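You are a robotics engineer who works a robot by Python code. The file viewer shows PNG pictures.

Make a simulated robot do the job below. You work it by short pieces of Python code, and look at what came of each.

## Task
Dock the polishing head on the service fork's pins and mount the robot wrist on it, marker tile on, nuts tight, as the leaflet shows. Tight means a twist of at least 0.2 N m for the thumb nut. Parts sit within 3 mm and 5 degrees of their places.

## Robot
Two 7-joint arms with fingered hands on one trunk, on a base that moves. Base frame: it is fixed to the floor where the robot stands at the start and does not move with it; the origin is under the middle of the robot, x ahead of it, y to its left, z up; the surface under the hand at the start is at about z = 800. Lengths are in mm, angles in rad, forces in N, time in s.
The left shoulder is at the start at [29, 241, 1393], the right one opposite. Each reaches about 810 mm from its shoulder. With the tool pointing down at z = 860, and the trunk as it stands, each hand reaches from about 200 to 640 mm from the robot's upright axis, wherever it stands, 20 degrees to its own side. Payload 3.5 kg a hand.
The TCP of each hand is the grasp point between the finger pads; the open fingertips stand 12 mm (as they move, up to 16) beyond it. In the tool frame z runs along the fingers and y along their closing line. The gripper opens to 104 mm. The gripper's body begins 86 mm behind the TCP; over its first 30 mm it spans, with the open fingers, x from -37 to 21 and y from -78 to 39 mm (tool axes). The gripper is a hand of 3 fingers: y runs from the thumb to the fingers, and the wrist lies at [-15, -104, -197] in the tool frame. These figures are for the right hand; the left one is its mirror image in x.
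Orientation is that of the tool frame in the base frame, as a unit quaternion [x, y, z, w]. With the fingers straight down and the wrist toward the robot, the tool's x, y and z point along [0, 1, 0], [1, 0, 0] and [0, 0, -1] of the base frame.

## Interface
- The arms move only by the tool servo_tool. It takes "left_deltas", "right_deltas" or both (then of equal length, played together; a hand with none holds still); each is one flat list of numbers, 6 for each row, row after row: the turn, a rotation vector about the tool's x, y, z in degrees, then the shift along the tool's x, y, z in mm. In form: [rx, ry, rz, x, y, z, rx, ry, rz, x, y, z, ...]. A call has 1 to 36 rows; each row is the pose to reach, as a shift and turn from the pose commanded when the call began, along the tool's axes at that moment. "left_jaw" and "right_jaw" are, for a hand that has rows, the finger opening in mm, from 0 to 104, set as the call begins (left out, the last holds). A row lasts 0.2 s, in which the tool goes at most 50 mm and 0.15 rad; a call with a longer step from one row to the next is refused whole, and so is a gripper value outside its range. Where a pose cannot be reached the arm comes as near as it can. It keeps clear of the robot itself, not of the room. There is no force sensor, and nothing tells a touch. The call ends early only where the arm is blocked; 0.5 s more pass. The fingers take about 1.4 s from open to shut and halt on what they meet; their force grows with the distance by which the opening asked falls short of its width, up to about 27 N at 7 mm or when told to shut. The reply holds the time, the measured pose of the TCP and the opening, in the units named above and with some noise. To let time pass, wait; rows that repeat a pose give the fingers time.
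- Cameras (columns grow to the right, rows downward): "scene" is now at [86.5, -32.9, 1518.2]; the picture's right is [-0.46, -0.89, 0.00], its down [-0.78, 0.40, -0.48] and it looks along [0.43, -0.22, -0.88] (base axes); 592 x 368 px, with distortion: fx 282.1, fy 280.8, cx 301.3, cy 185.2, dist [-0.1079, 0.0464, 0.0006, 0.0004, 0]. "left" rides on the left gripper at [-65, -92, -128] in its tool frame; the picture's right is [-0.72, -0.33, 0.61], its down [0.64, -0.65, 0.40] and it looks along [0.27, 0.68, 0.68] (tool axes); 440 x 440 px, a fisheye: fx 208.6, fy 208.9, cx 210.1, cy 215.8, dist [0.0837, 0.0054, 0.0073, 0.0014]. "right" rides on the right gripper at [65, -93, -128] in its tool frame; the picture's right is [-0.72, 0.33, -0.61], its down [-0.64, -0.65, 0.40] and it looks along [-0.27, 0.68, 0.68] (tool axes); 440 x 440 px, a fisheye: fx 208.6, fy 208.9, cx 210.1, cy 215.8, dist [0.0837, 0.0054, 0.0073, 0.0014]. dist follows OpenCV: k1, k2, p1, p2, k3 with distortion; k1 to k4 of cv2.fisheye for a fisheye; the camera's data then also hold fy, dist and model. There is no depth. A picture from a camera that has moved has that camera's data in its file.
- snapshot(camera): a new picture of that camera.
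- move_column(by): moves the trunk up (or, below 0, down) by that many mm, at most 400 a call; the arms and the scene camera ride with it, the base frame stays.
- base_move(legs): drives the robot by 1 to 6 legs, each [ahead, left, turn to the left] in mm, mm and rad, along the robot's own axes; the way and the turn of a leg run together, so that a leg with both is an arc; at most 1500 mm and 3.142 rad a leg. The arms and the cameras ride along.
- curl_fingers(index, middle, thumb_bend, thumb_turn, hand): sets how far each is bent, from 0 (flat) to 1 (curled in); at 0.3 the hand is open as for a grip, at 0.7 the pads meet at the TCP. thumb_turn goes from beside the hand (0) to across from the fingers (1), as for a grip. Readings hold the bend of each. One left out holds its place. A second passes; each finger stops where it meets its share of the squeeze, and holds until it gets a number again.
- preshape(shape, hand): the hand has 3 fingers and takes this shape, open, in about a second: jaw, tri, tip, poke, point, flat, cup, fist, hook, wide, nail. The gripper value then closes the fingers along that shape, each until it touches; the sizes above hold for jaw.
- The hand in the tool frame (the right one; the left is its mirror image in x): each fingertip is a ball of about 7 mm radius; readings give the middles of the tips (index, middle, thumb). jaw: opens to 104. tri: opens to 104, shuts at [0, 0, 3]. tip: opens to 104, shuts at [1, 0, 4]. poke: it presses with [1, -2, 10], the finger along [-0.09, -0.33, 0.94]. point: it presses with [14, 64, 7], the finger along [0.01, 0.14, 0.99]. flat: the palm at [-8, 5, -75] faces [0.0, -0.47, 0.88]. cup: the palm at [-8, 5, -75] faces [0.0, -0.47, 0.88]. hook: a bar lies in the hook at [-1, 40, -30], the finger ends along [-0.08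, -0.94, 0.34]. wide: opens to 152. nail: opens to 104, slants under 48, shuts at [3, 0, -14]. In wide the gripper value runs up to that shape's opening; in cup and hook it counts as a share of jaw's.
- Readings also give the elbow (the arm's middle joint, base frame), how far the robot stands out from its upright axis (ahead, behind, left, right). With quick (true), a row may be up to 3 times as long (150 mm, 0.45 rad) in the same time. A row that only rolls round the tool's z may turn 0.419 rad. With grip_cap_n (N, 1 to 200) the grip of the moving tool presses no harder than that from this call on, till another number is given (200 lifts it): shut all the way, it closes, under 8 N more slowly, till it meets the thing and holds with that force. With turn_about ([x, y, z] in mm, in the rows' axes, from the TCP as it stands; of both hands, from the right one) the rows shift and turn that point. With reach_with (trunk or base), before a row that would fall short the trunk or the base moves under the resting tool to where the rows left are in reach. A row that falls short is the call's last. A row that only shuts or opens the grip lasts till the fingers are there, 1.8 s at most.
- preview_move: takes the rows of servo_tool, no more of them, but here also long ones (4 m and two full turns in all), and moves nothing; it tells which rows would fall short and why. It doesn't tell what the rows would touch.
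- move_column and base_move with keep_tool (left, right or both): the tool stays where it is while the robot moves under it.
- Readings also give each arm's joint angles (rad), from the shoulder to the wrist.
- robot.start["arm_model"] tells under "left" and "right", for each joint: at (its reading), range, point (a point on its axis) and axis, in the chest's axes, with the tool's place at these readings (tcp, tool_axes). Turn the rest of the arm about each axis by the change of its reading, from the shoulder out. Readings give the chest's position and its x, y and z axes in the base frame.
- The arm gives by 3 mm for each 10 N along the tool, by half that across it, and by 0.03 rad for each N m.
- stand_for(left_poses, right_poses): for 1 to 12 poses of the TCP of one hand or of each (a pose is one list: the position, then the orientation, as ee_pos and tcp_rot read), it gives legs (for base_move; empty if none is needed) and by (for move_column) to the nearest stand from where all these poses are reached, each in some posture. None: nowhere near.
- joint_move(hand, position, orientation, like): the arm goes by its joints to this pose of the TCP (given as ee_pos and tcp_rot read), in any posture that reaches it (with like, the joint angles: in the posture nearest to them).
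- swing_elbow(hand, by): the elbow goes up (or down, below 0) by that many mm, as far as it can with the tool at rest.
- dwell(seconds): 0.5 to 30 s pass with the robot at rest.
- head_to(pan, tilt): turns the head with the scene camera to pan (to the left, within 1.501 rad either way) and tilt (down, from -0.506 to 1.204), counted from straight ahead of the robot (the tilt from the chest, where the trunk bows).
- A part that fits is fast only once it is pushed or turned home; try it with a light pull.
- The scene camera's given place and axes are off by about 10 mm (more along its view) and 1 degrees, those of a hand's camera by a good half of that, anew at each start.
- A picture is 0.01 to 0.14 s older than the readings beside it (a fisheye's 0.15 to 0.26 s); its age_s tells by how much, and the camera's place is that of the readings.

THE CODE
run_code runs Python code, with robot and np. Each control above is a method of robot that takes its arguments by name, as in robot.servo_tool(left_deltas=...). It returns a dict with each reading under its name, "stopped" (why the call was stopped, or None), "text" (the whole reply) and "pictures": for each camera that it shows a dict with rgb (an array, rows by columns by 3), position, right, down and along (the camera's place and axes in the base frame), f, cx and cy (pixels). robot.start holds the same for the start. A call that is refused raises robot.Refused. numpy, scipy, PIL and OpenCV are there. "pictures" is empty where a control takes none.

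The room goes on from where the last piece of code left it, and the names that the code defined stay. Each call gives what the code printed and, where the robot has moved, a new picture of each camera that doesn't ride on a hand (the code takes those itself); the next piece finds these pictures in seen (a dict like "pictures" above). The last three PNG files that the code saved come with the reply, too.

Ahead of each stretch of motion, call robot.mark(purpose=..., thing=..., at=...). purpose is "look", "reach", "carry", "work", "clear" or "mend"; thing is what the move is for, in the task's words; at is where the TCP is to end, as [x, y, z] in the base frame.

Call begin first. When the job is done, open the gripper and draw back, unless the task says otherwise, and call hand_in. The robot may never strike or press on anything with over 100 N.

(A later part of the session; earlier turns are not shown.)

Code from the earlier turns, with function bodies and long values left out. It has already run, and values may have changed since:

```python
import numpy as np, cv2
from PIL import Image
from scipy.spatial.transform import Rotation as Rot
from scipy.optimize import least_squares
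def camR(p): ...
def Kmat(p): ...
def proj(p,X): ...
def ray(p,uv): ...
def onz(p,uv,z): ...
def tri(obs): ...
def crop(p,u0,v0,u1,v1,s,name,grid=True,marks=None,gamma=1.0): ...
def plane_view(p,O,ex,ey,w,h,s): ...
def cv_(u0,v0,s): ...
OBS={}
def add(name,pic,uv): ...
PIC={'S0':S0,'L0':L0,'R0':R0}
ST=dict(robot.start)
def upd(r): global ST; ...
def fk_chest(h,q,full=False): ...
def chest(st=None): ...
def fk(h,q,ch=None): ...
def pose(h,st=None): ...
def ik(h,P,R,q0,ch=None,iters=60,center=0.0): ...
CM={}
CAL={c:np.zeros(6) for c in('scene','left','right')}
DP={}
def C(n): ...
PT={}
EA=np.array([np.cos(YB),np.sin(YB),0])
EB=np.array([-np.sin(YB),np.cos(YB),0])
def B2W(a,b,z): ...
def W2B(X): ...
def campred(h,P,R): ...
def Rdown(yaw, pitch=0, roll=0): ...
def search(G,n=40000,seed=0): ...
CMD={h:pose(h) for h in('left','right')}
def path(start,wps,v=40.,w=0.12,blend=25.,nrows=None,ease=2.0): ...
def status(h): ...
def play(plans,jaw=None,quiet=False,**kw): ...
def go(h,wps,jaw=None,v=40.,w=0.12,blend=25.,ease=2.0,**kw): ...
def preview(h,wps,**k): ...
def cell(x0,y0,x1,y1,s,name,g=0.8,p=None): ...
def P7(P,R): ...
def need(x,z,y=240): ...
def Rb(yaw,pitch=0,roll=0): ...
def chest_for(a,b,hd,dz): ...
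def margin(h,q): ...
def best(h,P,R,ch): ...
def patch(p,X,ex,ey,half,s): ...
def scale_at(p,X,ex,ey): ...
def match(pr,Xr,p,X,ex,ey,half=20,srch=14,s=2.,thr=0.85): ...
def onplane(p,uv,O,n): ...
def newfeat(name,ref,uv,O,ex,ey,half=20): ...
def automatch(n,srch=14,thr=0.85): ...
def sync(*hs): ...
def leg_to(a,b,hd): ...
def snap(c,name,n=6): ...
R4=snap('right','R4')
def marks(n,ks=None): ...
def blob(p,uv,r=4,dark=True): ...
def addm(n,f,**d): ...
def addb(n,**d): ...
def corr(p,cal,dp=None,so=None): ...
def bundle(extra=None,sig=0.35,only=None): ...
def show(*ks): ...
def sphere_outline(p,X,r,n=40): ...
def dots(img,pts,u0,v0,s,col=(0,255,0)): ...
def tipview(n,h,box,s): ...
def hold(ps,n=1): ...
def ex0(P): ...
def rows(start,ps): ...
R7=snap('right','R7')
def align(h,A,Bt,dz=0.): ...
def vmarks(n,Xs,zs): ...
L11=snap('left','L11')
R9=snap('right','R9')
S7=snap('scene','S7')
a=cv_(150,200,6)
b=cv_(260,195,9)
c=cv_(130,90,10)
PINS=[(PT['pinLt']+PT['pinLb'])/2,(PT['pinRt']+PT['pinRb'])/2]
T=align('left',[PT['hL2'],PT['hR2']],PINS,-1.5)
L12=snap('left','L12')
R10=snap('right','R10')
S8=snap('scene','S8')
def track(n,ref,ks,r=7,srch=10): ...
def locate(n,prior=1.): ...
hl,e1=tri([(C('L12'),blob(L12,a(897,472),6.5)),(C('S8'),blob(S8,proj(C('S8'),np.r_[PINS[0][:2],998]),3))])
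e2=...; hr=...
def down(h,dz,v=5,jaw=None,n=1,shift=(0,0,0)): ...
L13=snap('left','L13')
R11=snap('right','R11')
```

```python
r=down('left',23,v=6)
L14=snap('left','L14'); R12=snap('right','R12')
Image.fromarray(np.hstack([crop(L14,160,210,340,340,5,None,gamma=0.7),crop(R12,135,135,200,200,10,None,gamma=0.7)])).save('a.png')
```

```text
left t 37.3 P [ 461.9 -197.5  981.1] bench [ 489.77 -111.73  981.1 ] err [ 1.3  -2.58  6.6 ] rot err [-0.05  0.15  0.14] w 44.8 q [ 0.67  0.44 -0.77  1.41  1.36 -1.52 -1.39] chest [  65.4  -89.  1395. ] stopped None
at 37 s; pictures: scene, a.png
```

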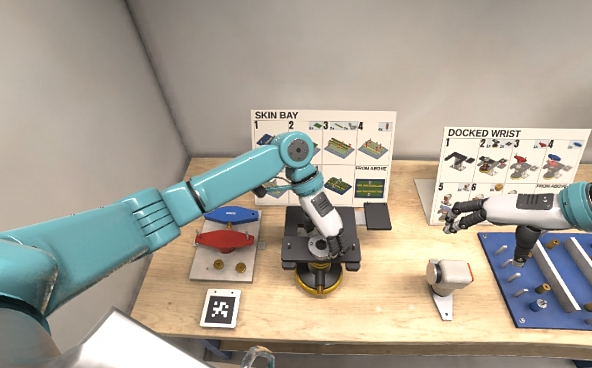

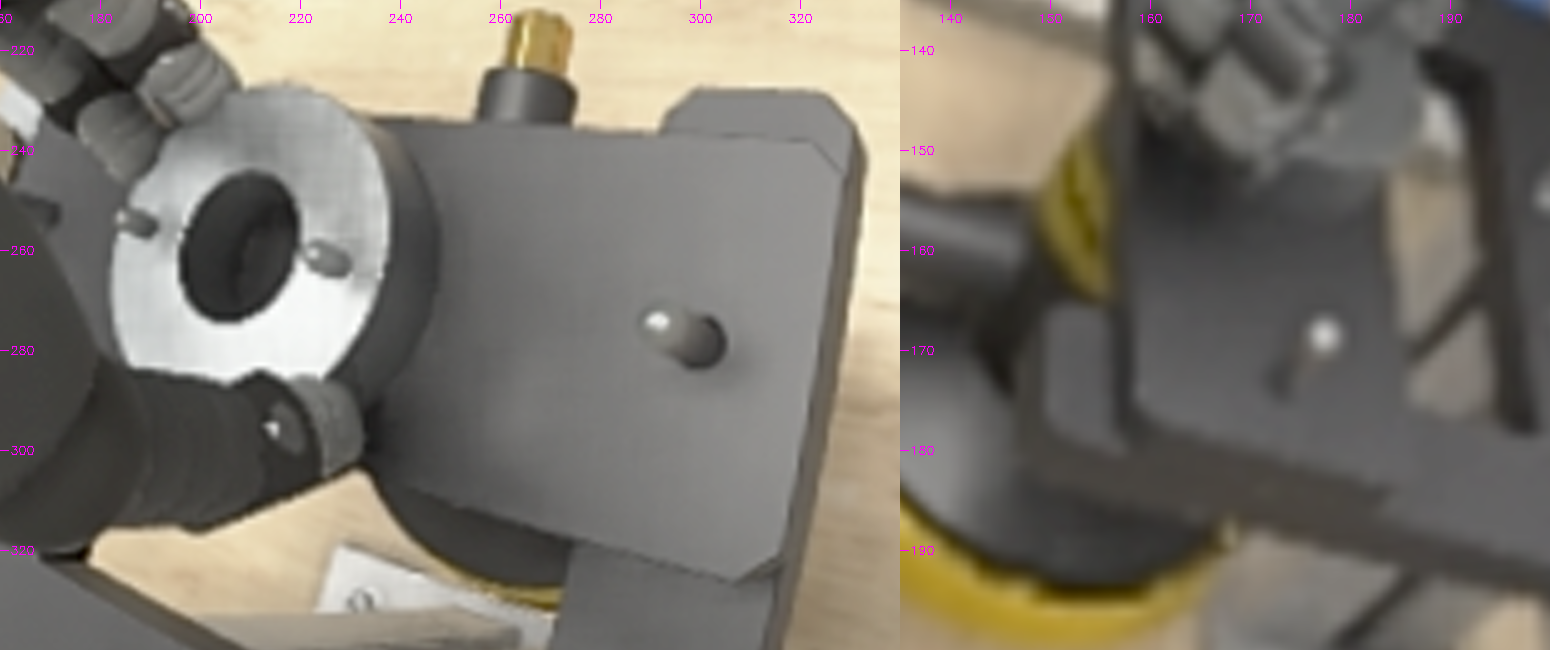

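```python
def topview(n,a0,a1,b0,b1,z,s,g=0.8,grid=10):
    im=plane_view(C(n),B2W(a1,b1,z),-EB,-EA,b1-b0,a1-a0,s); im=np.ascontiguousarray((255*(im/255.)**g).astype(np.uint8))
    for b in range(int(np.ceil(b0/grid))*grid,int(b1),grid):
        x=int((b1-b)*s); cv2.line(im,(x,0),(x,8),(255,0,255),1); cv2.putText(im,str(b),(x-12,22),0,0.38,(255,0,255),1)
    for a in range(int(np.ceil(a0/grid))*grid,int(a1),grid):
        y=int((a1-a)*s); cv2.line(im,(0,y),(8,y),(255,0,255),1); cv2.putText(im,str(a),(10,y+4),0,0.38,(255,0,255),1)
    return im
zt_=PT['tag1'][2]
Image.fromarray(np.hstack([topview(n,325,470,70,185,zt_,5) for n in('L1','L2','S3')])).save('a.png')
Image.fromarray(np.hstack([topview(n,530,650,-300,-170,952,4.5) for n in('R1','L2','S3')])).save('b.png')
for nm,P,R in [('pick0',(388,128,832),Rb(0)),('pre0',(388,128,900),Rb(0)),('place0',(587,-255,958),Rb(0)),('place0hi',(587,-255,1000),Rb(0)),('place0 roll',(587,-255,958),Rb(0,0,-15)),('pick roll',(388,128,832),Rb(0,0,-15))]:
    m,q=best('left',B2W(*P),R,chest()); print(nm,round(m,2),q,W2B(fk('left',q)[2][3]).round(),W2B(fk('left',q)[2][5]).round())
```

```text
pick0 0.49 [-0.66  0.3  -0.1   1.93 -0.35 -0.73  0.9 ] [  72.  279. 1152.] [ 284.  143. 1029.]
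pre0 0.3 [-0.74  0.35 -0.06  2.21 -0.26 -0.92  0.83] [  63.  299. 1170.] [ 284.  143. 1097.]
place0 0.29 [ 0.73 -0.11 -0.88  1.01 -0.14 -1.33  1.24] [ 361.   11. 1180.] [ 483. -240. 1155.]
place0hi 0.32 [ 0.75 -0.09 -0.85  1.15 -0.12 -1.46  1.19] [ 369.   15. 1184.] [ 483. -240. 1197.]
place0 roll 0.39 [ 0.57 -0.01 -0.74  1.23 -0.14 -1.16  1.26] [ 343.   53. 1148.] [ 483. -189. 1145.]
pick roll 0.44 [-0.71  0.31  0.04  1.87  0.11 -0.45  0.67] [  64.  290. 1163.] [ 284.  194. 1019.]
at 37 s; pictures: a.png, b.png
```

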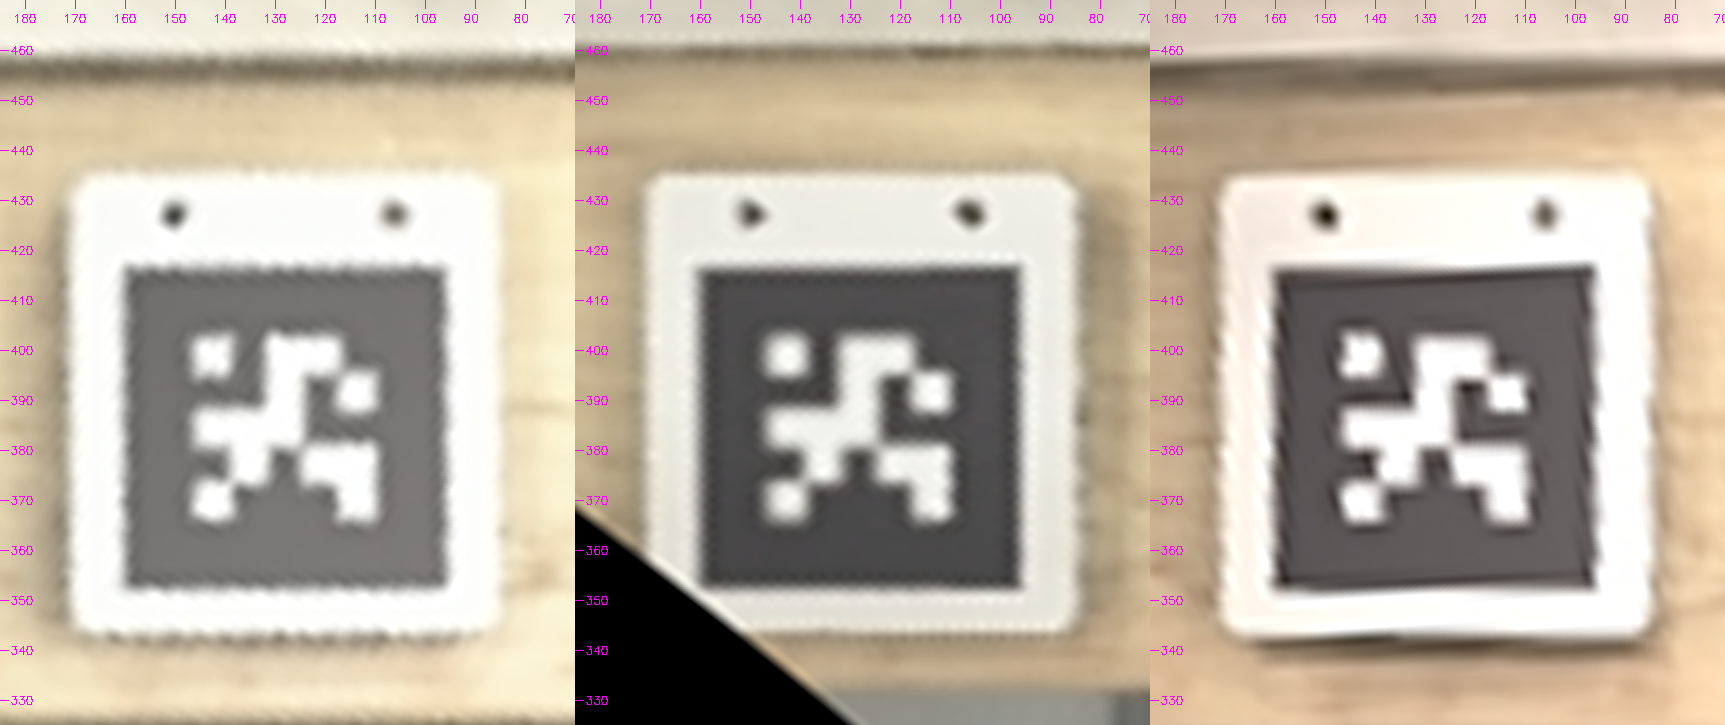

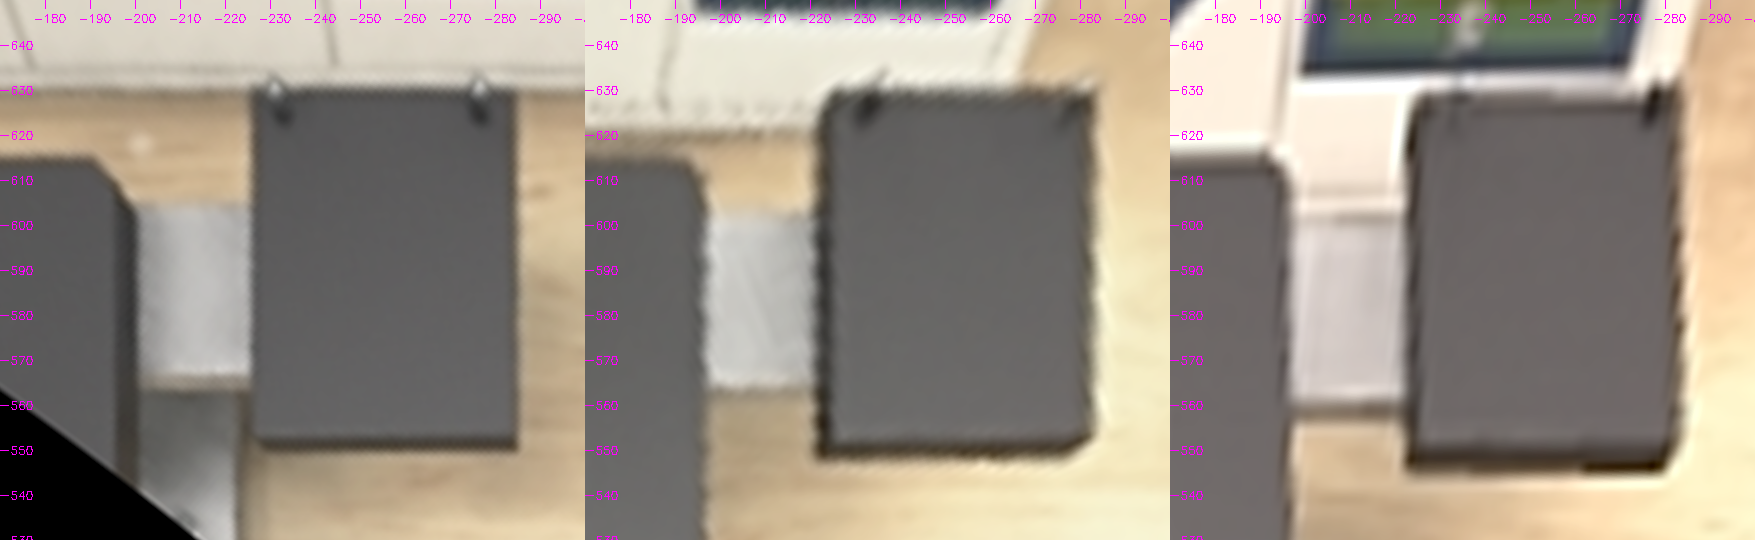

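```python
P,R=CMD['left']
robot.mark(purpose='clear',thing='polishing head',at=(P+[0,0,55]).tolist())
r=play({'left':[(P+[0,0,2],R),(P+[0,0,4],R),(P+[0,0,5],R),(P+[0,0,6],R)]},{'left':84}); print(ST['left_fingertips'])
TC=B2W(389.5,128,PT['tag1'][2])
wps=[(P+[0,0,60],R),(B2W(440,20,1030),Rb(-65)),(TC+[0,0,110],Rb(-8)),(TC+[0,0,42],Rb(0))]
ps=path(CMD['left'],wps,v=36,w=0.135,blend=25)
pr=path(CMD['right'],[(B2W(435,-470,1110),Rb(60))],v=20)
print(len(ps),robot.preview_move(left_deltas=rows(CMD['left'],ps))['text'])
```

```text
left t 39.0 P [ 461.8 -195.9  982. ] bench [ 489.39 -110.17  982.  ] err [ 1.2  -0.98  1.5 ] rot err [0.05 0.1  0.14] w 84.7 q [ 0.67  0.44 -0.77  1.41  1.36 -1.52 -1.38] chest [  65.4  -89.3 1394.8] stopped None
[[-6.6, 48.8, 3.8], [10.5, 48.9, 4.7], [-0.4, -50.5, 2.8]]
22 every row is in reach
left fingertips at the last pose, as now bent (base frame): [[454.0, 40.0, 871.0], [457.0, 57.0, 871.0], [358.0, 64.0, 871.0]]
at 39 s; pictures: scene
```

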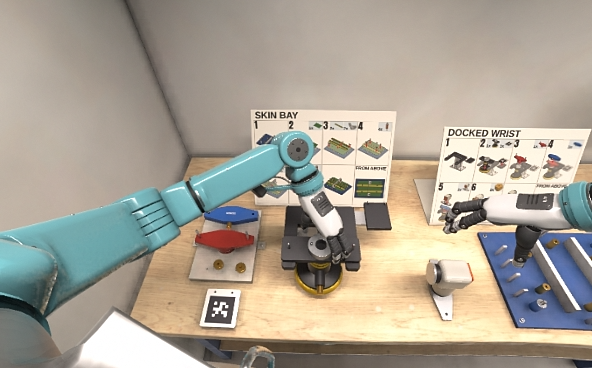

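```python
def sim(h,ps,step=2,center=0.03):
    q=np.array(ST[h+'_joint angles'])
    for i,(P,R) in enumerate(ps):
        q,e,ea=ik(h,P,R,q,iters=25,center=center)
        if i%step==0 or i==len(ps)-1: print(W2B(P).round(),q,round(e,1),'elbow',W2B(fk(h,q)[2][3]).round())
sim('left',ps)
```

```text
[ 488. -109.  990.] [ 0.68  0.46 -0.79  1.44  1.39 -1.51 -1.35] 0.0 elbow [ 405.  178. 1185.]
[ 485. -102. 1033.] [ 0.72  0.56 -0.81  1.6   1.46 -1.5  -1.18] 0.0 elbow [ 415.  201. 1202.]
[ 475.  -74. 1033.] [ 0.6   0.72 -0.77  1.82  1.41 -1.32 -0.92] 0.0 elbow [ 395.  255. 1204.]
[ 464.  -46. 1032.] [ 0.45  0.87 -0.71  2.01  1.3  -1.15 -0.64] 0.0 elbow [ 370.  302. 1214.]
[ 454.  -17. 1031.] [ 0.28  1.01 -0.65  2.17  1.13 -1.   -0.31] 0.0 elbow [ 344.  343. 1231.]
[ 443.   11. 1030.] [ 0.08  1.13 -0.56  2.31  0.88 -0.9   0.07] 0.0 elbow [ 319.  373. 1252.]
[ 431.   40. 1014.] [-0.19  1.17 -0.45  2.39  0.53 -0.86  0.47] 0.0 elbow [ 290.  393. 1263.]
[417.  69. 990.] [-0.44  1.12 -0.35  2.42  0.21 -0.9   0.79] 0.0 elbow [ 253.  401. 1257.]
[404.  98. 966.] [-0.62  1.   -0.28  2.41 -0.05 -0.97  1.03] 0.0 elbow [ 208.  401. 1243.]
[391. 125. 939.] [-0.72  0.86 -0.26  2.35 -0.23 -1.03  1.2 ] 0.0 elbow [ 165.  390. 1226.]
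[390. 128. 882.] [-0.64  0.7  -0.34  2.14 -0.37 -0.98  1.3 ] 0.0 elbow [ 144.  359. 1191.]
[390. 128. 874.] [-0.62  0.68 -0.36  2.11 -0.38 -0.98  1.32] 0.0 elbow [ 143.  355. 1187.]
at 39 s; pictures: none, as the robot has not moved
```

```python
def simq(h,ps,q0=None,center=0.03,ch=None):
    q=np.array(ST[h+'_joint angles'] if q0 is None else q0); out=[]
    for P,R in ps:
        q,e,ea=ik(h,P,R,q,ch=ch,iters=25,center=center); out.append(np.r_[q,e,W2B(fk(h,q,ch)[2][3])])
    return np.array(out)
def report(h,wps,**k):
    ps=path(CMD[h],wps,**k)
    for cen in(0,0.03):
        o=simq(h,ps,center=cen); print(len(ps),cen,'elbow b range',o[:,9].min().round(),o[:,9].max().round(),'zmin',o[:,10].min().round(),'q4max',o[:,3].max().round(2),'q6min',o[:,5].min().round(2),'err',o[:,7].max().round(1),'end',o[-1,:7],o[-1,8:].round())
    return ps
P,R=CMD['left']
q1=ik('left',P+[0,0,55],R,ST['left_joint angles'])[0]; q2=ik('left',TC+[0,0,50],Rb(0),[-0.7,0.3,-0.1,2.1,-0.3,-0.9,0.85])[0]
for u in np.linspace(0,1,6):
    X,Rr,pts=fk('left',q1+(q2-q1)*u); y=Rr[:,1]; print(W2B(X).round(),np.degrees(np.arctan2(y@EB,y@EA)).round(),W2B(Rr[:,2]),W2B(pts[3]).round())
report('left',[(P+[0,0,55],R),(B2W(480,-60,1035),Rb(-70)),(B2W(440,50,990),Rb(-10)),(TC+[0,0,70],Rb(0)),(TC+[0,0,42],Rb(0))],w=0.14)
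report('left',[(P+[0,0,55],R),(B2W(500,-90,1035),Rb(-50)),(B2W(480,-20,1025),Rb(0)),(B2W(440,70,950),Rb(5)),(TC+[0,0,60],Rb(0)),(TC+[0,0,42],Rb(0))],w=0.14)
report('left',[(P+[0,0,55],R),(B2W(540,-40,1035),Rb(-60)),(B2W(520,70,980),Rb(0)),(TC+[0,0,60],Rb(0)),(TC+[0,0,42],Rb(0))],w=0.14)
report('left',[(P+[0,0,55],R),(B2W(530,-30,1035),Rb(-60,10)),(B2W(490,70,970),Rb(0,15)),(TC+[0,0,60],Rb(0)),(TC+[0,0,42],Rb(0))],w=0.14)
```

```text
[ 488. -109. 1035.] -135.0 [-0.  0. -1.] [ 412.  179. 1193.]
[464. -94. 966.] -107.0 [-0.07  0.13 -0.99] [ 353.  198. 1146.]
[442. -65. 913.] -77.0 [-0.17  0.15 -0.97] [ 284.  221. 1118.]
[424. -17. 878.] -47.0 [-0.21  0.09 -0.97] [ 209.  246. 1112.]
[407.  50. 865.] -20.0 [-0.15  0.02 -0.99] [ 134.  272. 1127.]
[389. 128. 881.] 0.0 [-0.  0. -1.] [  66.  295. 1165.]
23 0 elbow b range 175.0 321.0 zmin 1139.0 q4max 2.41 q6min -1.58 err 0.0 end [-0.7   0.42 -0.14  2.11 -0.32 -0.88  0.98] [  84.  311. 1168.]
23 0.03 elbow b range 178.0 376.0 zmin 1179.0 q4max 2.41 q6min -1.53 err 0.0 end [-0.54  0.81 -0.5   2.11 -0.4  -1.03  1.48] [ 178.  369. 1197.]
27 0 elbow b range 175.0 347.0 zmin 1107.0 q4max 2.31 q6min -1.69 err 0.0 end [-0.65  0.61 -0.29  2.11 -0.37 -0.95  1.23] [ 126.  345. 1181.]
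27 0.03 elbow b range 178.0 378.0 zmin 1138.0 q4max 2.31 q6min -1.73 err 0.0 end [-0.45  0.91 -0.65  2.11 -0.4  -1.08  1.61] [ 209.  376. 1206.]
25 0 elbow b range 175.0 321.0 zmin 1129.0 q4max 2.23 q6min -1.58 err 0.0 end [-0.7   0.45 -0.16  2.11 -0.33 -0.89  1.02] [  89.  317. 1170.]
25 0.03 elbow b range 178.0 373.0 zmin 1176.0 q4max 2.23 q6min -1.53 err 0.0 end [-0.53  0.83 -0.53  2.11 -0.4  -1.04  1.51] [ 184.  371. 1199.]
25 0 elbow b range 175.0 308.0 zmin 1116.0 q4max 2.27 q6min -1.58 err 0.0 end [-0.71  0.12  0.06  2.11 -0.2  -0.79  0.56] [  37.  242. 1154.]
25 0.03 elbow b range 178.0 339.0 zmin 1129.0 q4max 2.27 q6min -1.53 err 0.0 end [-0.7   0.42 -0.14  2.11 -0.32 -0.88  0.98] [  84.  312. 1169.]
at 39 s; pictures: none, as the robot has not moved
```

```python
robot.mark(purpose='reach',thing='marker tile',at=TC.tolist())
ps=path(CMD['left'],[(P+[0,0,55],R),(B2W(530,-30,1035),Rb(-60,10)),(B2W(490,70,970),Rb(0,15))],v=36,w=0.14,blend=20)
pr=path(CMD['right'],[(B2W(435,-470,1110),Rb(60))],v=15)
r=play({'left':hold(ps,1),'right':pr},{'left':104}); print(W2B(ST['left_elbow']))
L15=snap('left','L15'); S9=snap('scene','S9'); R13=snap('right','R13')
crop(L15,0,0,440,440,3,'a.png',gamma=0.8,marks=marks('L15'))
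report('left',[(TC+[0,0,62],Rb(0)),(TC+[0,0,40],Rb(0))])
```

```text
left t 43.7 P [497.1 -19.5 971.2] bench [492.58  69.7  971.2 ] err [ 2.48 -0.76  1.2 ] rot err [ 0.11 -0.1   0.09] w 102.9 q [-0.47  0.16 -0.07  2.24 -0.41 -0.97  0.67] chest [  65.4  -89.4 1394.8] stopped None
right t 43.7 P [ 341.  -539.8 1112. ] bench [ 432.02 -470.13 1112.  ] err [-2.95  0.4   2.  ] rot err [ 0.32 -0.12 -0.3 ] w 103.4 q [ 0.85  0.68 -0.61  1.44  1.49 -1.51 -0.98] chest [  65.4  -89.4 1394.8] stopped None
[  98.49  222.6  1116.2 ]
7 0 elbow b range 230.0 272.0 zmin 1122.0 q4max 2.24 q6min -0.96 err 0.0 end [-0.71  0.23 -0.01  2.1  -0.25 -0.81  0.73] [  52.  270. 1158.]
7 0.03 elbow b range 234.0 285.0 zmin 1122.0 q4max 2.24 q6min -0.96 err 0.0 end [-0.71  0.3  -0.05  2.1  -0.28 -0.83  0.81] [  62.  284. 1161.]
at 44 s; pictures: scene, a.png
```

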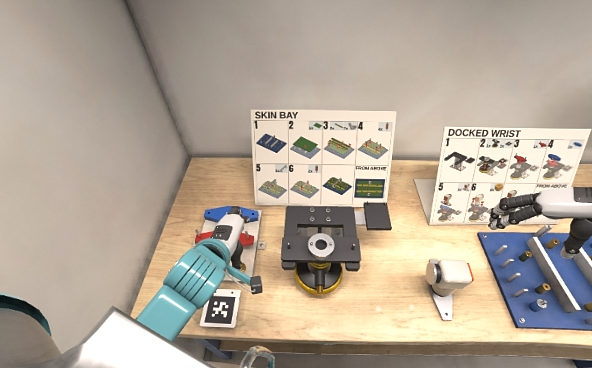

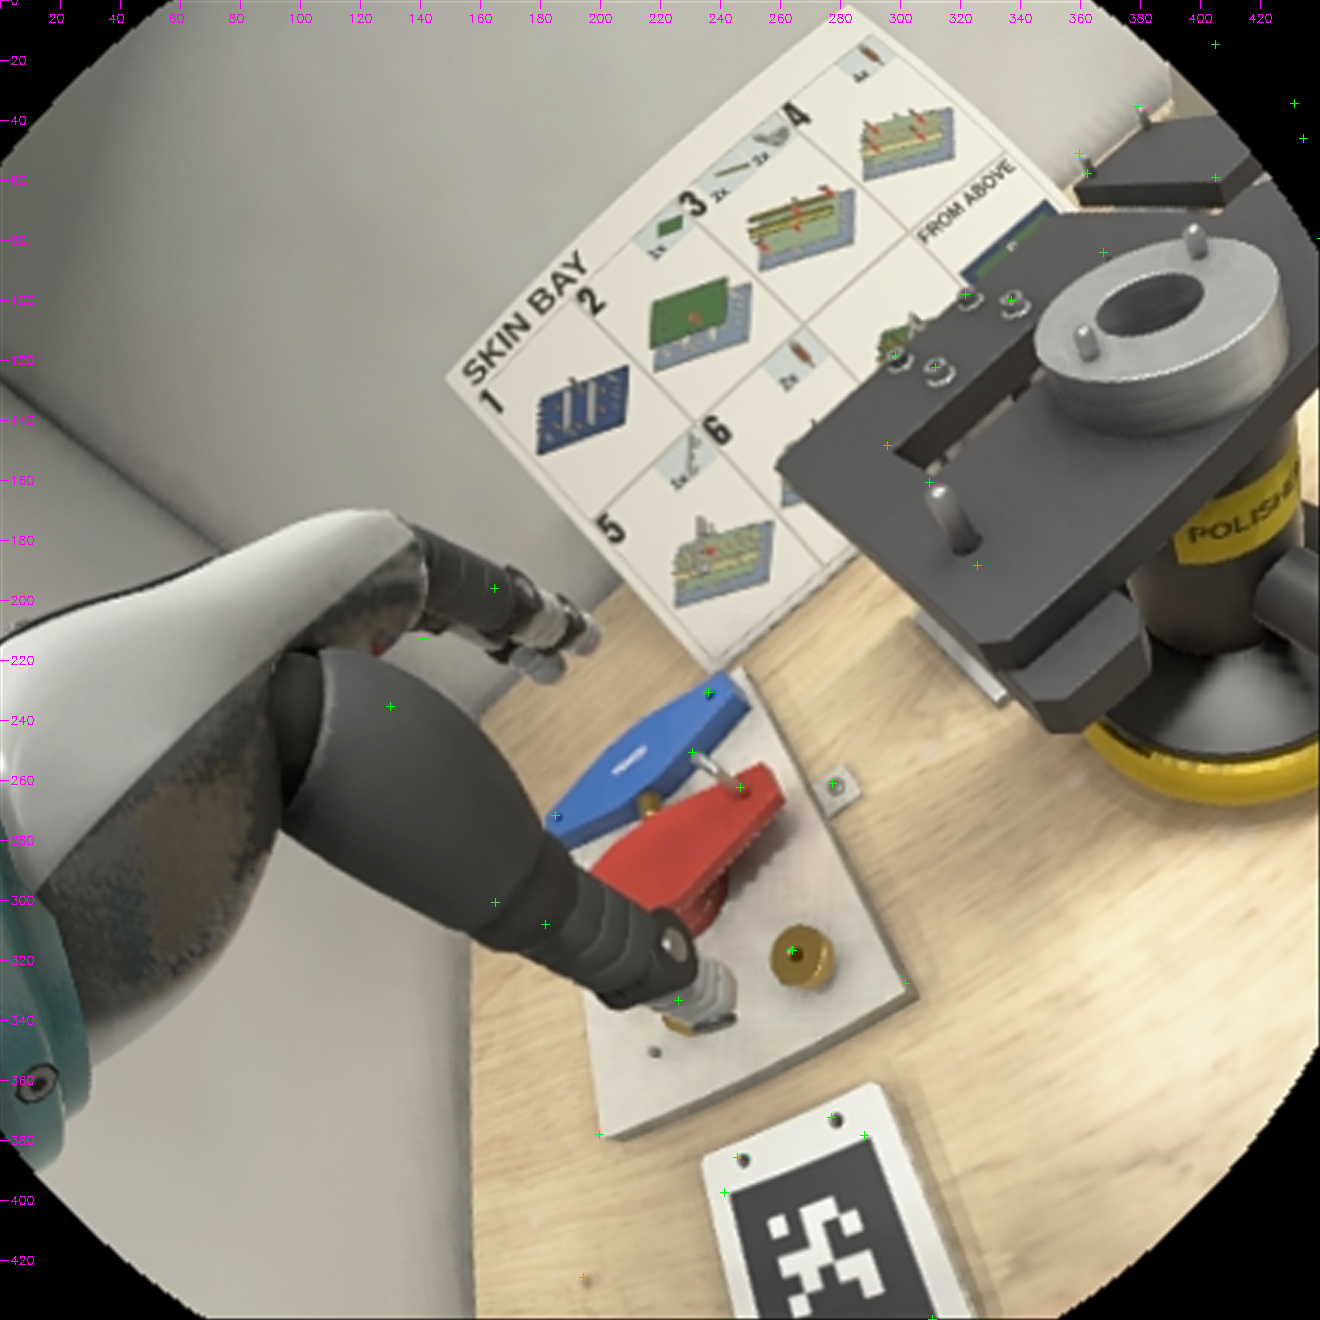

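```python
sync('left')
ps=path(CMD['left'],[(TC+[0,0,66],Rb(0)),(TC+[0,0,36],Rb(0))],v=30,blend=20)
r=play({'left':hold(ps,2)}); print(W2B(ST['left_elbow']))
L16=snap('left','L16'); S10=snap('scene','S10')
crop(L15,270,25,440,200,8,'a.png',gamma=0.7)
crop(S9,275,195,400,285,11,'b.png',gamma=0.7)
crop(L16,150,120,370,370,5.5,'c.png',gamma=0.9,marks=marks('L16'))
```

```text
left t 45.8 P [404.7  54.8 866.8] bench [388.38 126.28 866.8 ] err [-1.41 -1.49 -0.7 ] rot err [-0.34 -0.13  0.07] w 102.9 q [-0.71  0.25 -0.03  2.08 -0.27 -0.8   0.76] chest [  65.4  -89.4 1394.6] stopped None
[  56.31  271.24 1156.3 ]
at 46 s; pictures: scene, a.png, b.png, c.png
```

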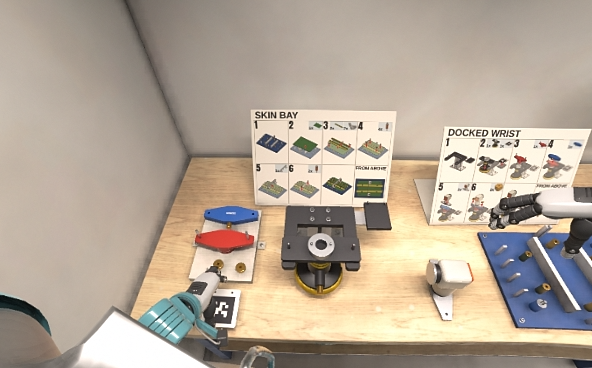

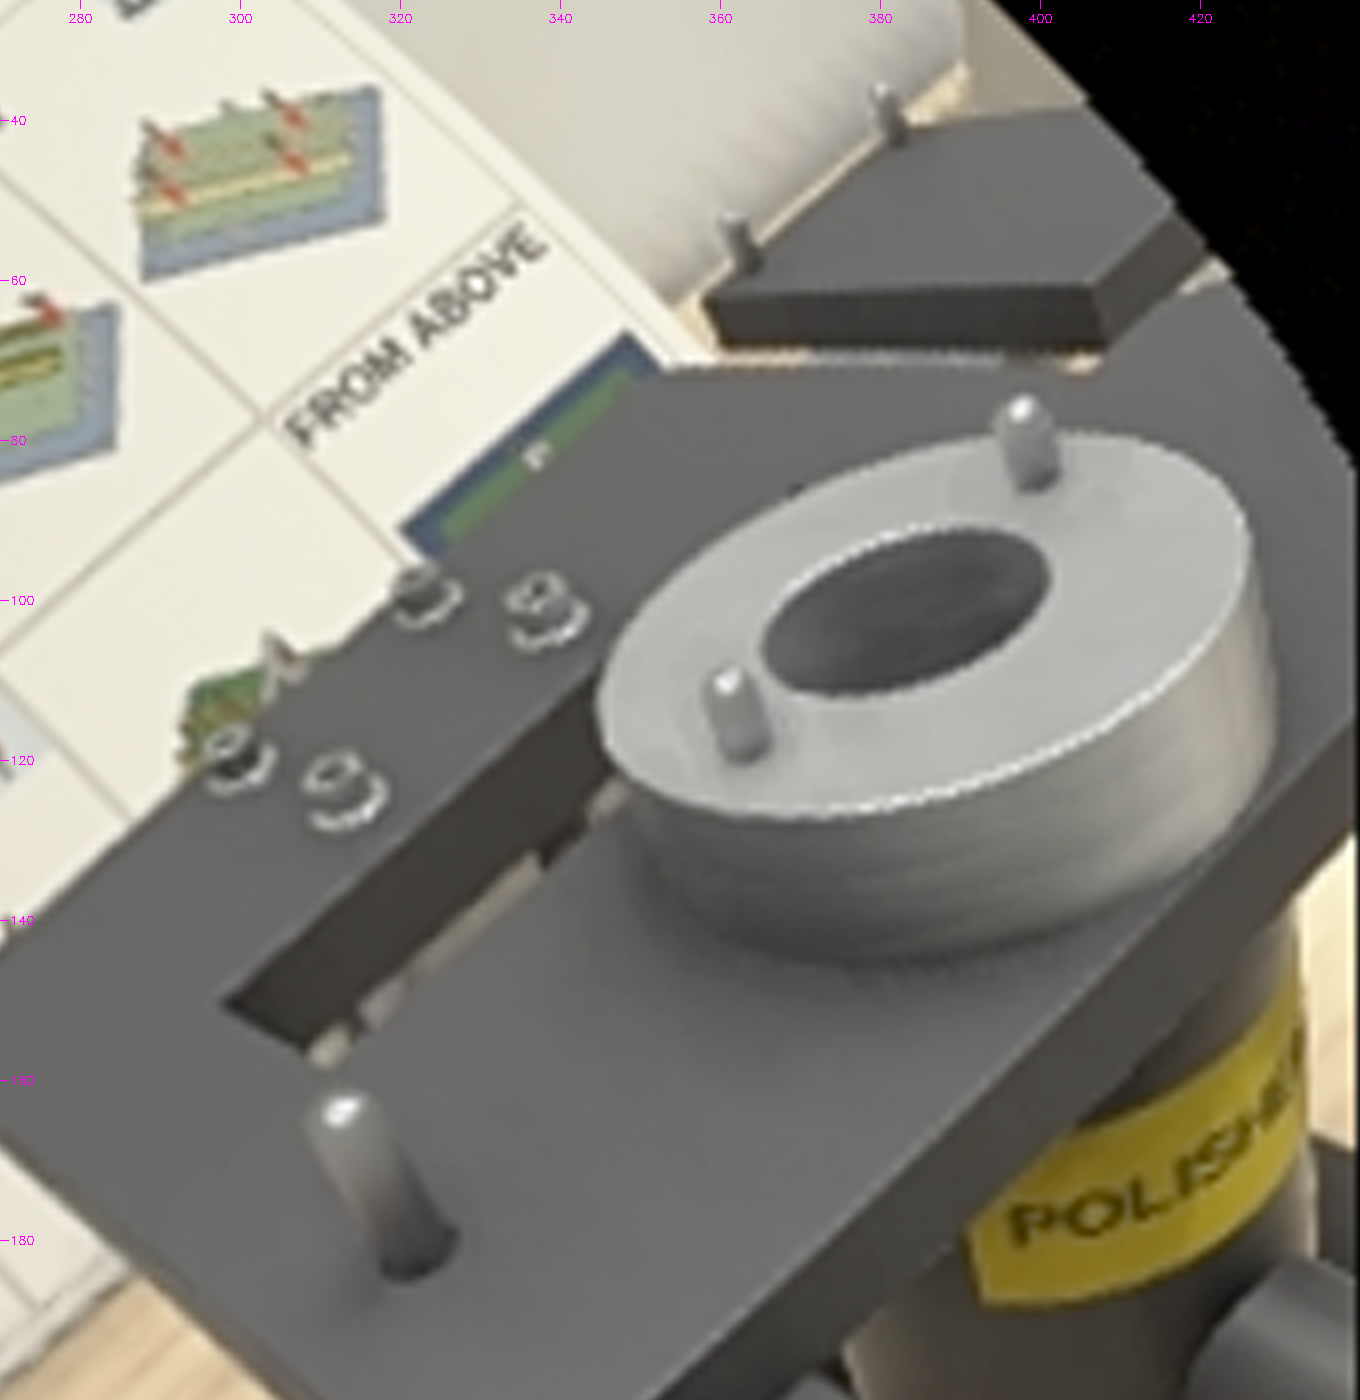

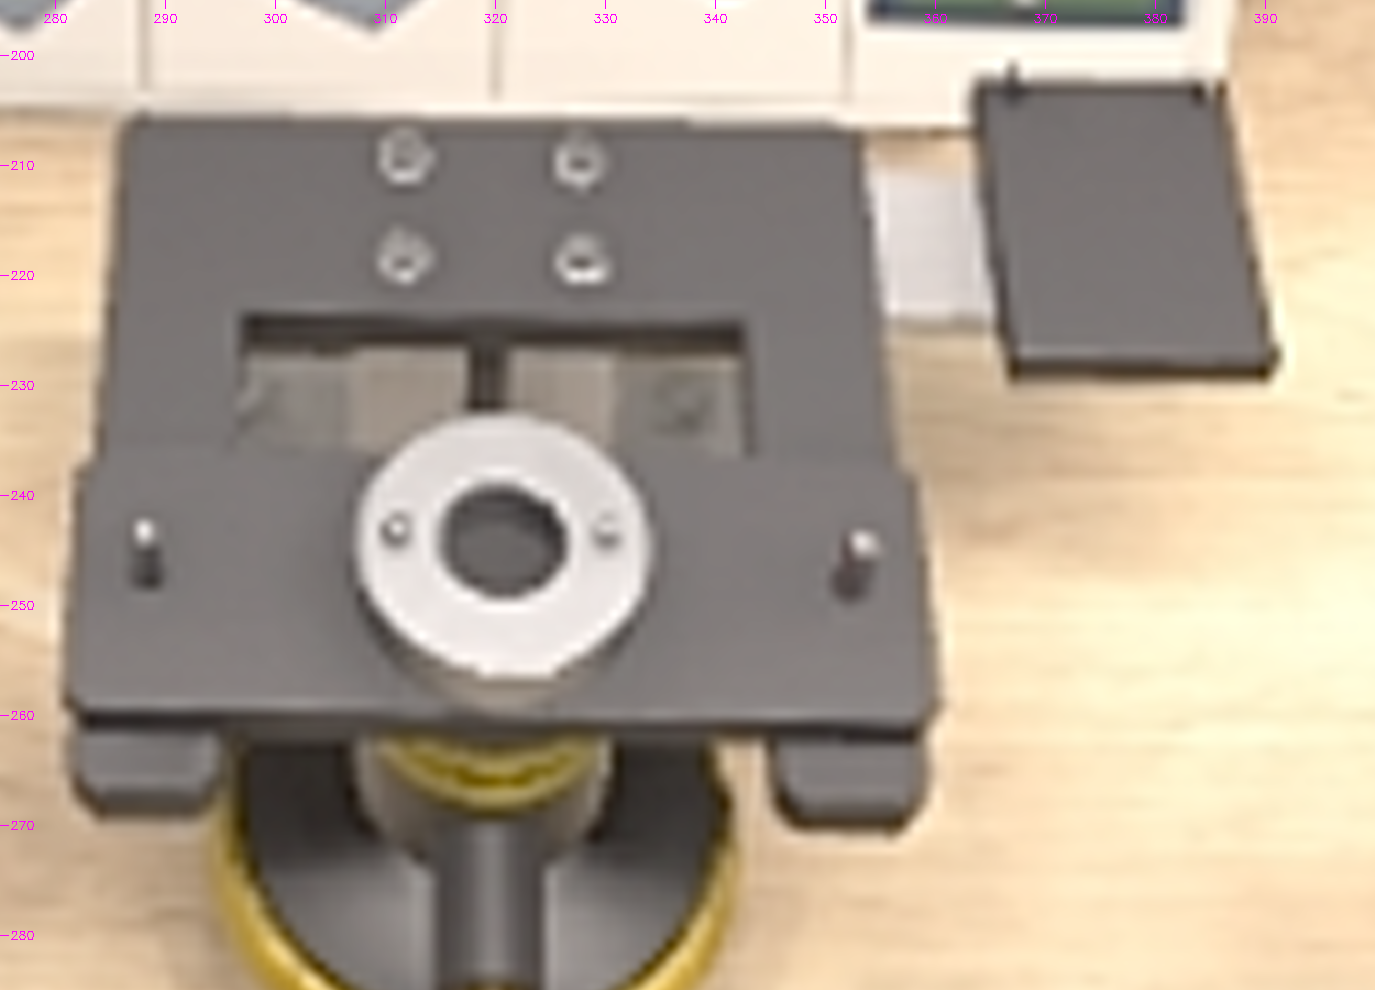

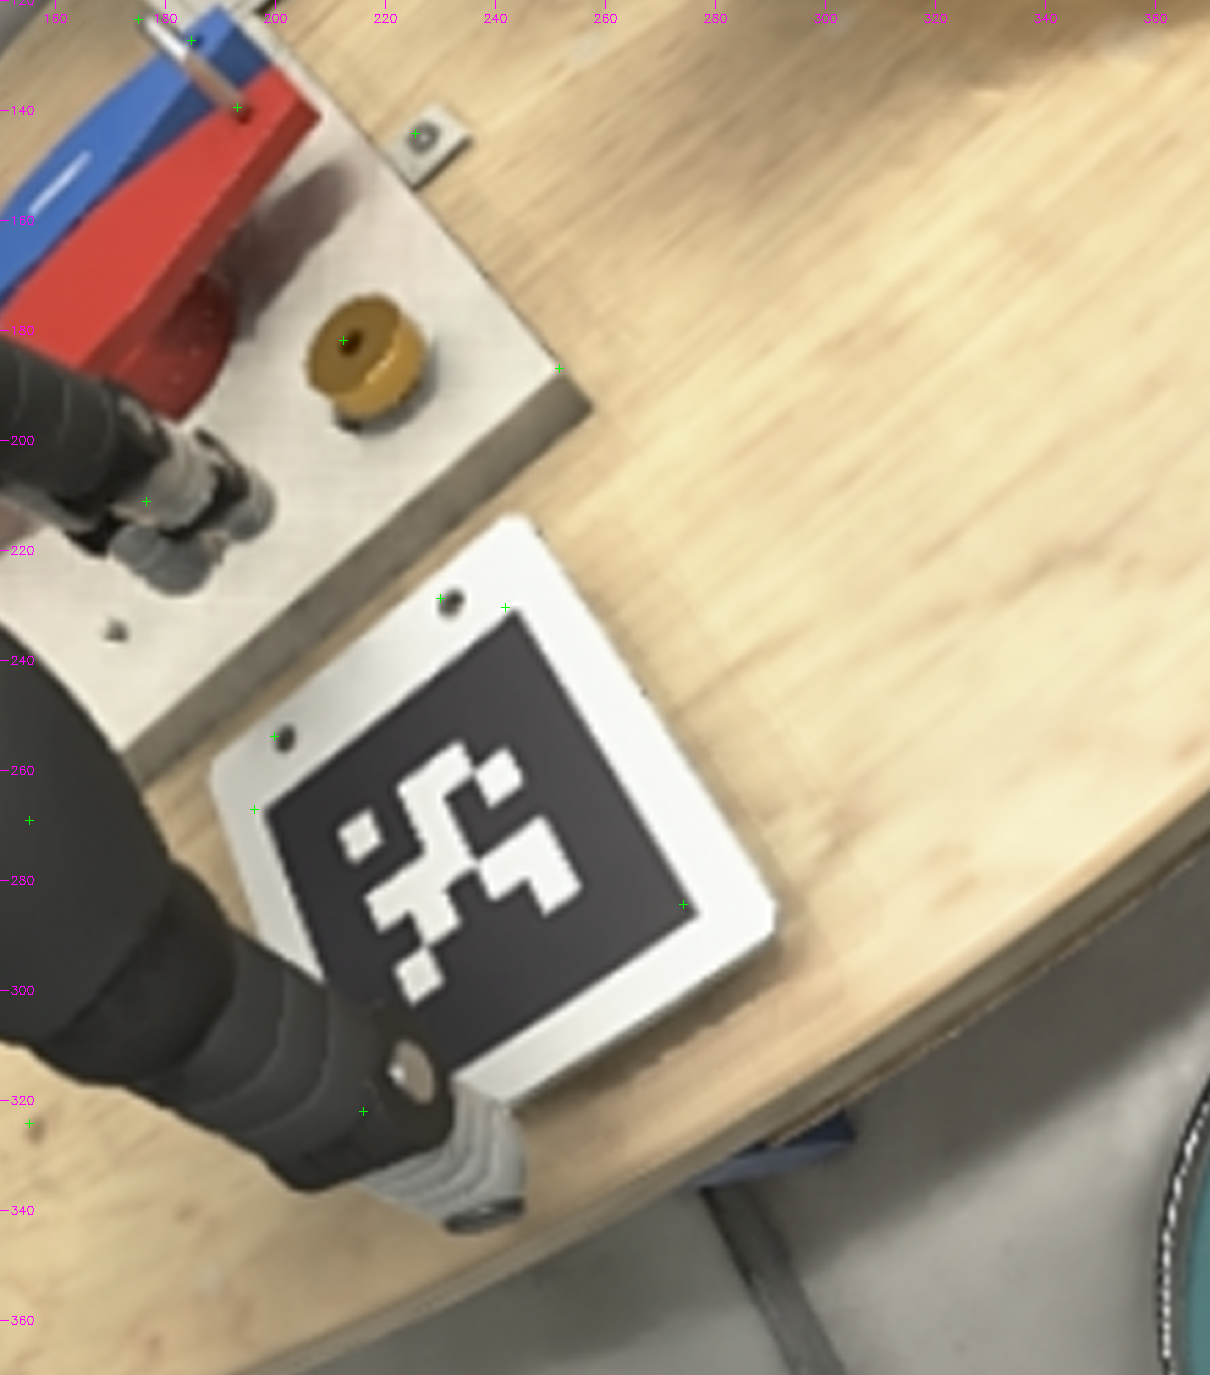

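```python
a=cv_(270,25,8); b=cv_(275,195,11); c=cv_(150,120,5.5)
addm('L15',a,tpLt=(732,218),tpLb=(751,264),tpRt=(881,91),tpRb=(896,138),brFL=(1094,285),inL=(219,1003),pinLt=(340,1107),hpLt=(728,680),hpRt=(1021,409),hpLb=(745,743),hpRb=(1036,472),hubC=(906,612),sc1=(235,763),sc2=(425,597),sc3=(343,794),sc4=(547,614))
addb('L15',tileL=((247.8,386.8),4),tileR=((278.8,373.5),4),nut2=((265.5,318.3),3.5),bluR=((236.7,231.3),2.5),bluL=((185.5,272.7),2.5))
addm('L15',lambda x,y:(x/3,y/3),tag1=(729,1193),tag2=(871,1138),trayscrewR=(837,787),redRt=(697,757),redRb=(744,791),knot=(587,1281))
addm('S9',b,hpLt=(397,526),hpRt=(608,530),hubC=(503,541),pinLt=(145,531),pinRt=(865,543),sc1=(405,157),sc2=(580,160),sc3=(404,258),sc4=(582,260),inL=(241,314),inR=(745,321),brFL=(1008,358),brFR=(1277,357),tpLb=(1013,95),tpRb=(1200,96))
addm('L16',c,tileL=(285,738),tileR=(451,602),tag1=(263,815),tag2=(515,609),tag3=(699,913),nut2=(351,343),trayscrewR=(423,137),redRb=(243,113),knot=(35,1129))
for n in('L15','L16','S9'): print(automatch(n,srch=8))
PIC['L15']['loose']=1.5
def ex1(P):
    o=ex0(P)
    for g in(['hubC','hpLb','hpRb'],['hpLt','hpRt']):
        z=np.array([P[k][2] for k in g if k in P]); o+=list((z-z.mean())/0.3)
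    for t,b in(('hpLt','hpLb'),('hpRt','hpRb')):
        if t in P and b in P: o+=list((P[t][:2]-P[b][:2])/0.3)
    return o
bundle(ex1,only=['L15','L16','S9','L3','L9','L11','L2','L0'])
show('pinLt','pinRt','hubC','hpLt','hpRt','tpLt','tpLb','tpRt','tpRb','brFL','tileL','tileR','tag1','tag2','tag3','tag4','spot0','redLt','redRt','redLb','redRb','bluL','bluR','nut1','nut2')
def bm(n,pts): return [proj(C(n),B2W(*p)) for p in pts]
tb=W2B(PT['tileL']); z=tb[2]
Image.fromarray(np.hstack([crop(R4,105,60,155,105,18,None,marks=bm('R4',[(tb[0]+8,85,z-d) for d in(0,4,8)]+[(tb[0]-78,85,z-d) for d in(0,4,8)])),crop(R7,90,85,140,130,18,None,marks=bm('R7',[(tb[0]+4,85,z-d) for d in(0,4,8)]+[(tb[0]-78,85,z-d) for d in(0,4,8)]))])).save('a.png')
```

```text
tileL [ 0.11 -0.1 ] tileR [ 0.03 -0.06] nut2 [ 0.07 -0.  ] bluR [0.06 0.45] bluL [ 0.71 -0.05] 16
8
37
scene [-0.49 -0.29  0.45] [ 4.09 -0.29  6.02] sd [0.08 0.08 0.08] [0.87 1.5  1.68]
left [-0.5  -0.18 -0.03] [ 6.05 -4.85  1.17] sd [0.08 0.07 0.07] [1.32 1.   1.41]
right [ 0.2  -0.16 -0.1 ] [4.14 2.73 5.95] sd [0.08 0.08 0.08] [1.43 1.11 1.4 ]
stands [(np.float64(-0.02), array([ 0.41, -0.78])), (np.float64(0.0), array([-0.,  0.]))]
L0 30 rms 0.24 [ 0.    0.05 -0.08] [-0.22 -0.   -0.25] []
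L11 15 rms 0.30 [0.03 0.03 0.07] [-0.95  0.38 -0.44] []
L15 41 rms 0.22 [ 0.06 -0.04 -0.06] [ 0.33 -0.21  1.61] []
L16 17 rms 0.20 [-0.03 -0.1  -0.02] [0.49 0.49 0.35] []
L2 55 rms 0.23 [ 0.04  0.06 -0.16] [-0.53  0.58 -0.02] []
L3 7 rms 0.09 [-0.03  0.02 -0.  ] [-0.08 -0.2  -0.23] []
L9 19 rms 0.30 [-0.03 -0.03  0.05] [ 0.83 -0.36 -0.31] []
S9 52 rms 0.13 [-0.02 -0.   -0.01] [ 0.2   0.09 -0.24] []
pinLt [486.94 -40.   982.55] | pinRt [ 487.29 -182.66  982.6 ] | hubC [ 487.01 -111.15  980.93] | hpLt [486.03 -89.64 989.08] | hpRt [ 486.18 -131.01  989.05] | tpLt [ 625.69 -233.66  958.53] | tpLb [ 625.71 -233.61  949.22] | tpRt [ 625.66 -277.57  958.42] | tpRb [ 625.71 -277.52  949.13] | brFL [ 552.99 -225.36  948.75] | tileL [426.91 149.8  829.74] | tileR [427.08 105.85 829.7 ] | tag1 [415.87 160.28 829.74] | tag2 [415.97  95.67 829.87] | tag3 [352.12  95.24 829.72] | tag4 [352.22 160.23 829.75] | spot0 [442.89 -72.16 803.56] | redLt [567.06 216.4  894.5 ] | redRt [567.39  80.64 894.63] | redLb [566.81 215.77 860.46] | redRb [567.8   80.64 858.54] | bluL [661.77 219.09 841.71] | bluR [661.98  83.57 841.76] | nut1 [499.93 155.86 838.17] | nut2 [493.08  94.09 838.17] |
at 46 s; pictures: a.png
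```

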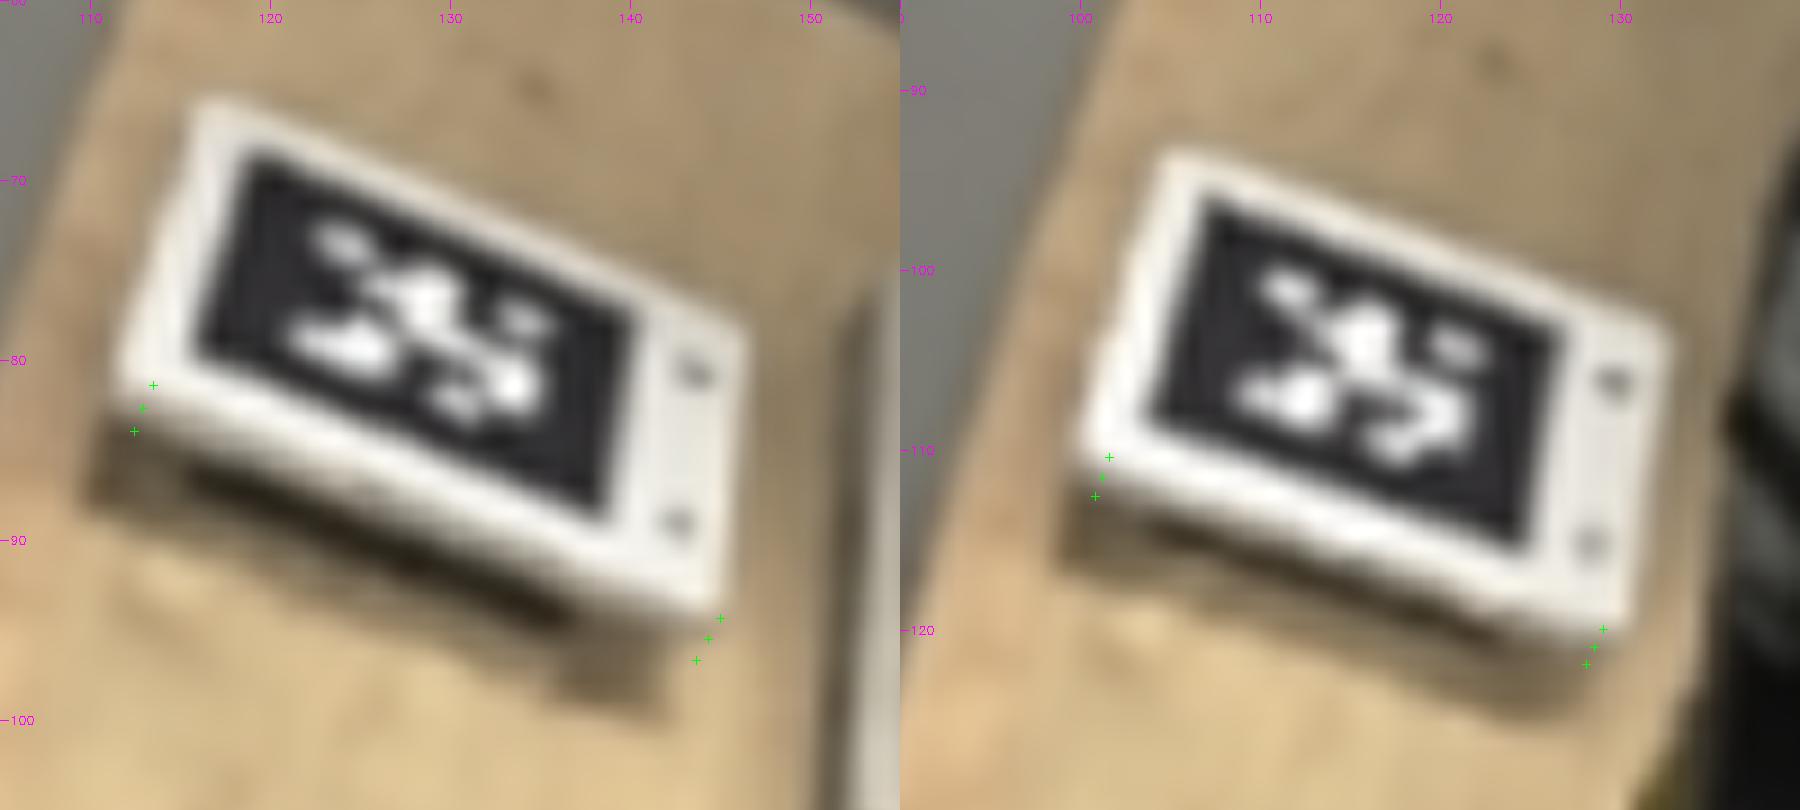

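```python
def mounts():
    for h in('left','right'):
        ts=[];Rs=[];seen_=set()
        for n,p in PIC.items():
            if p['cam']==h and tuple(p['position']) not in seen_:
                seen_.add(tuple(p['position'])); P,R=pose(h,p['st']); ts.append(R.T@(p['position']-P)); Rs.append(R.T@camR(p))
        CM[h]=(np.mean(ts,0),Rot.from_matrix(Rs).mean().as_matrix()); print(h,len(ts),CM[h][0],np.std(ts,0))
mounts()
def toolpose(n):
    p=PIC[n]; h=p['cam']; q=corr(p,np.zeros(6),DP.get(n)); R=camR(q)@CM[h][1].T; return q['position']-R@CM[h][0],R
def resync(n):
    h=PIC[n]['cam']; P,R=toolpose(n); print('camera says',W2B(P),'vs cmd',W2B(P-CMD[h][0]),'vs reading',W2B(P-pose(h)[0]),np.degrees(Rot.from_matrix(R@CMD[h][1].T).as_rotvec())); CMD[h]=(P,R)
resync('L16')
G=B2W(389.4,127.2,827.3)
robot.mark(purpose='reach',thing='marker tile',at=G.tolist())
ps=path(CMD['left'],[(G+[0,0,20],Rb(0)),(G,Rb(0))],v=12,blend=5)
r=play({'left':hold(ps,1)})
L17=snap('left','L17'); R14=snap('right','R14')
crop(L17,150,170,320,350,7,'a.png',gamma=0.9,marks=marks('L17'))
u=proj(C('R14'),G).round().astype(int); crop(R14,u[0]-25,u[1]-25,u[0]+25,u[1]+25,16,'b.png')
```

```text
left 16 [ -65.22  -92.69 -129.57] [0.96 1.23 0.76]
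right 12 [  65.76  -92.03 -127.33] [1.07 0.92 0.47]
camera says [388.78 126.29 867.58] vs cmd [-0.72 -1.71  0.07] vs reading [0.4  0.01 0.78] [-0.27 -0.23  0.08]
left t 47.3 P [406.1  56.8 826.6] bench [389.4 128.5 826.6] err [ 0.23  1.28 -0.7 ] rot err [0.35 0.29 0.16] w 102.9 q [-0.65  0.22 -0.04  1.92 -0.3  -0.7   0.77] chest [  65.4  -89.3 1394.6] stopped None
at 47 s; pictures: scene, a.png, b.png
```

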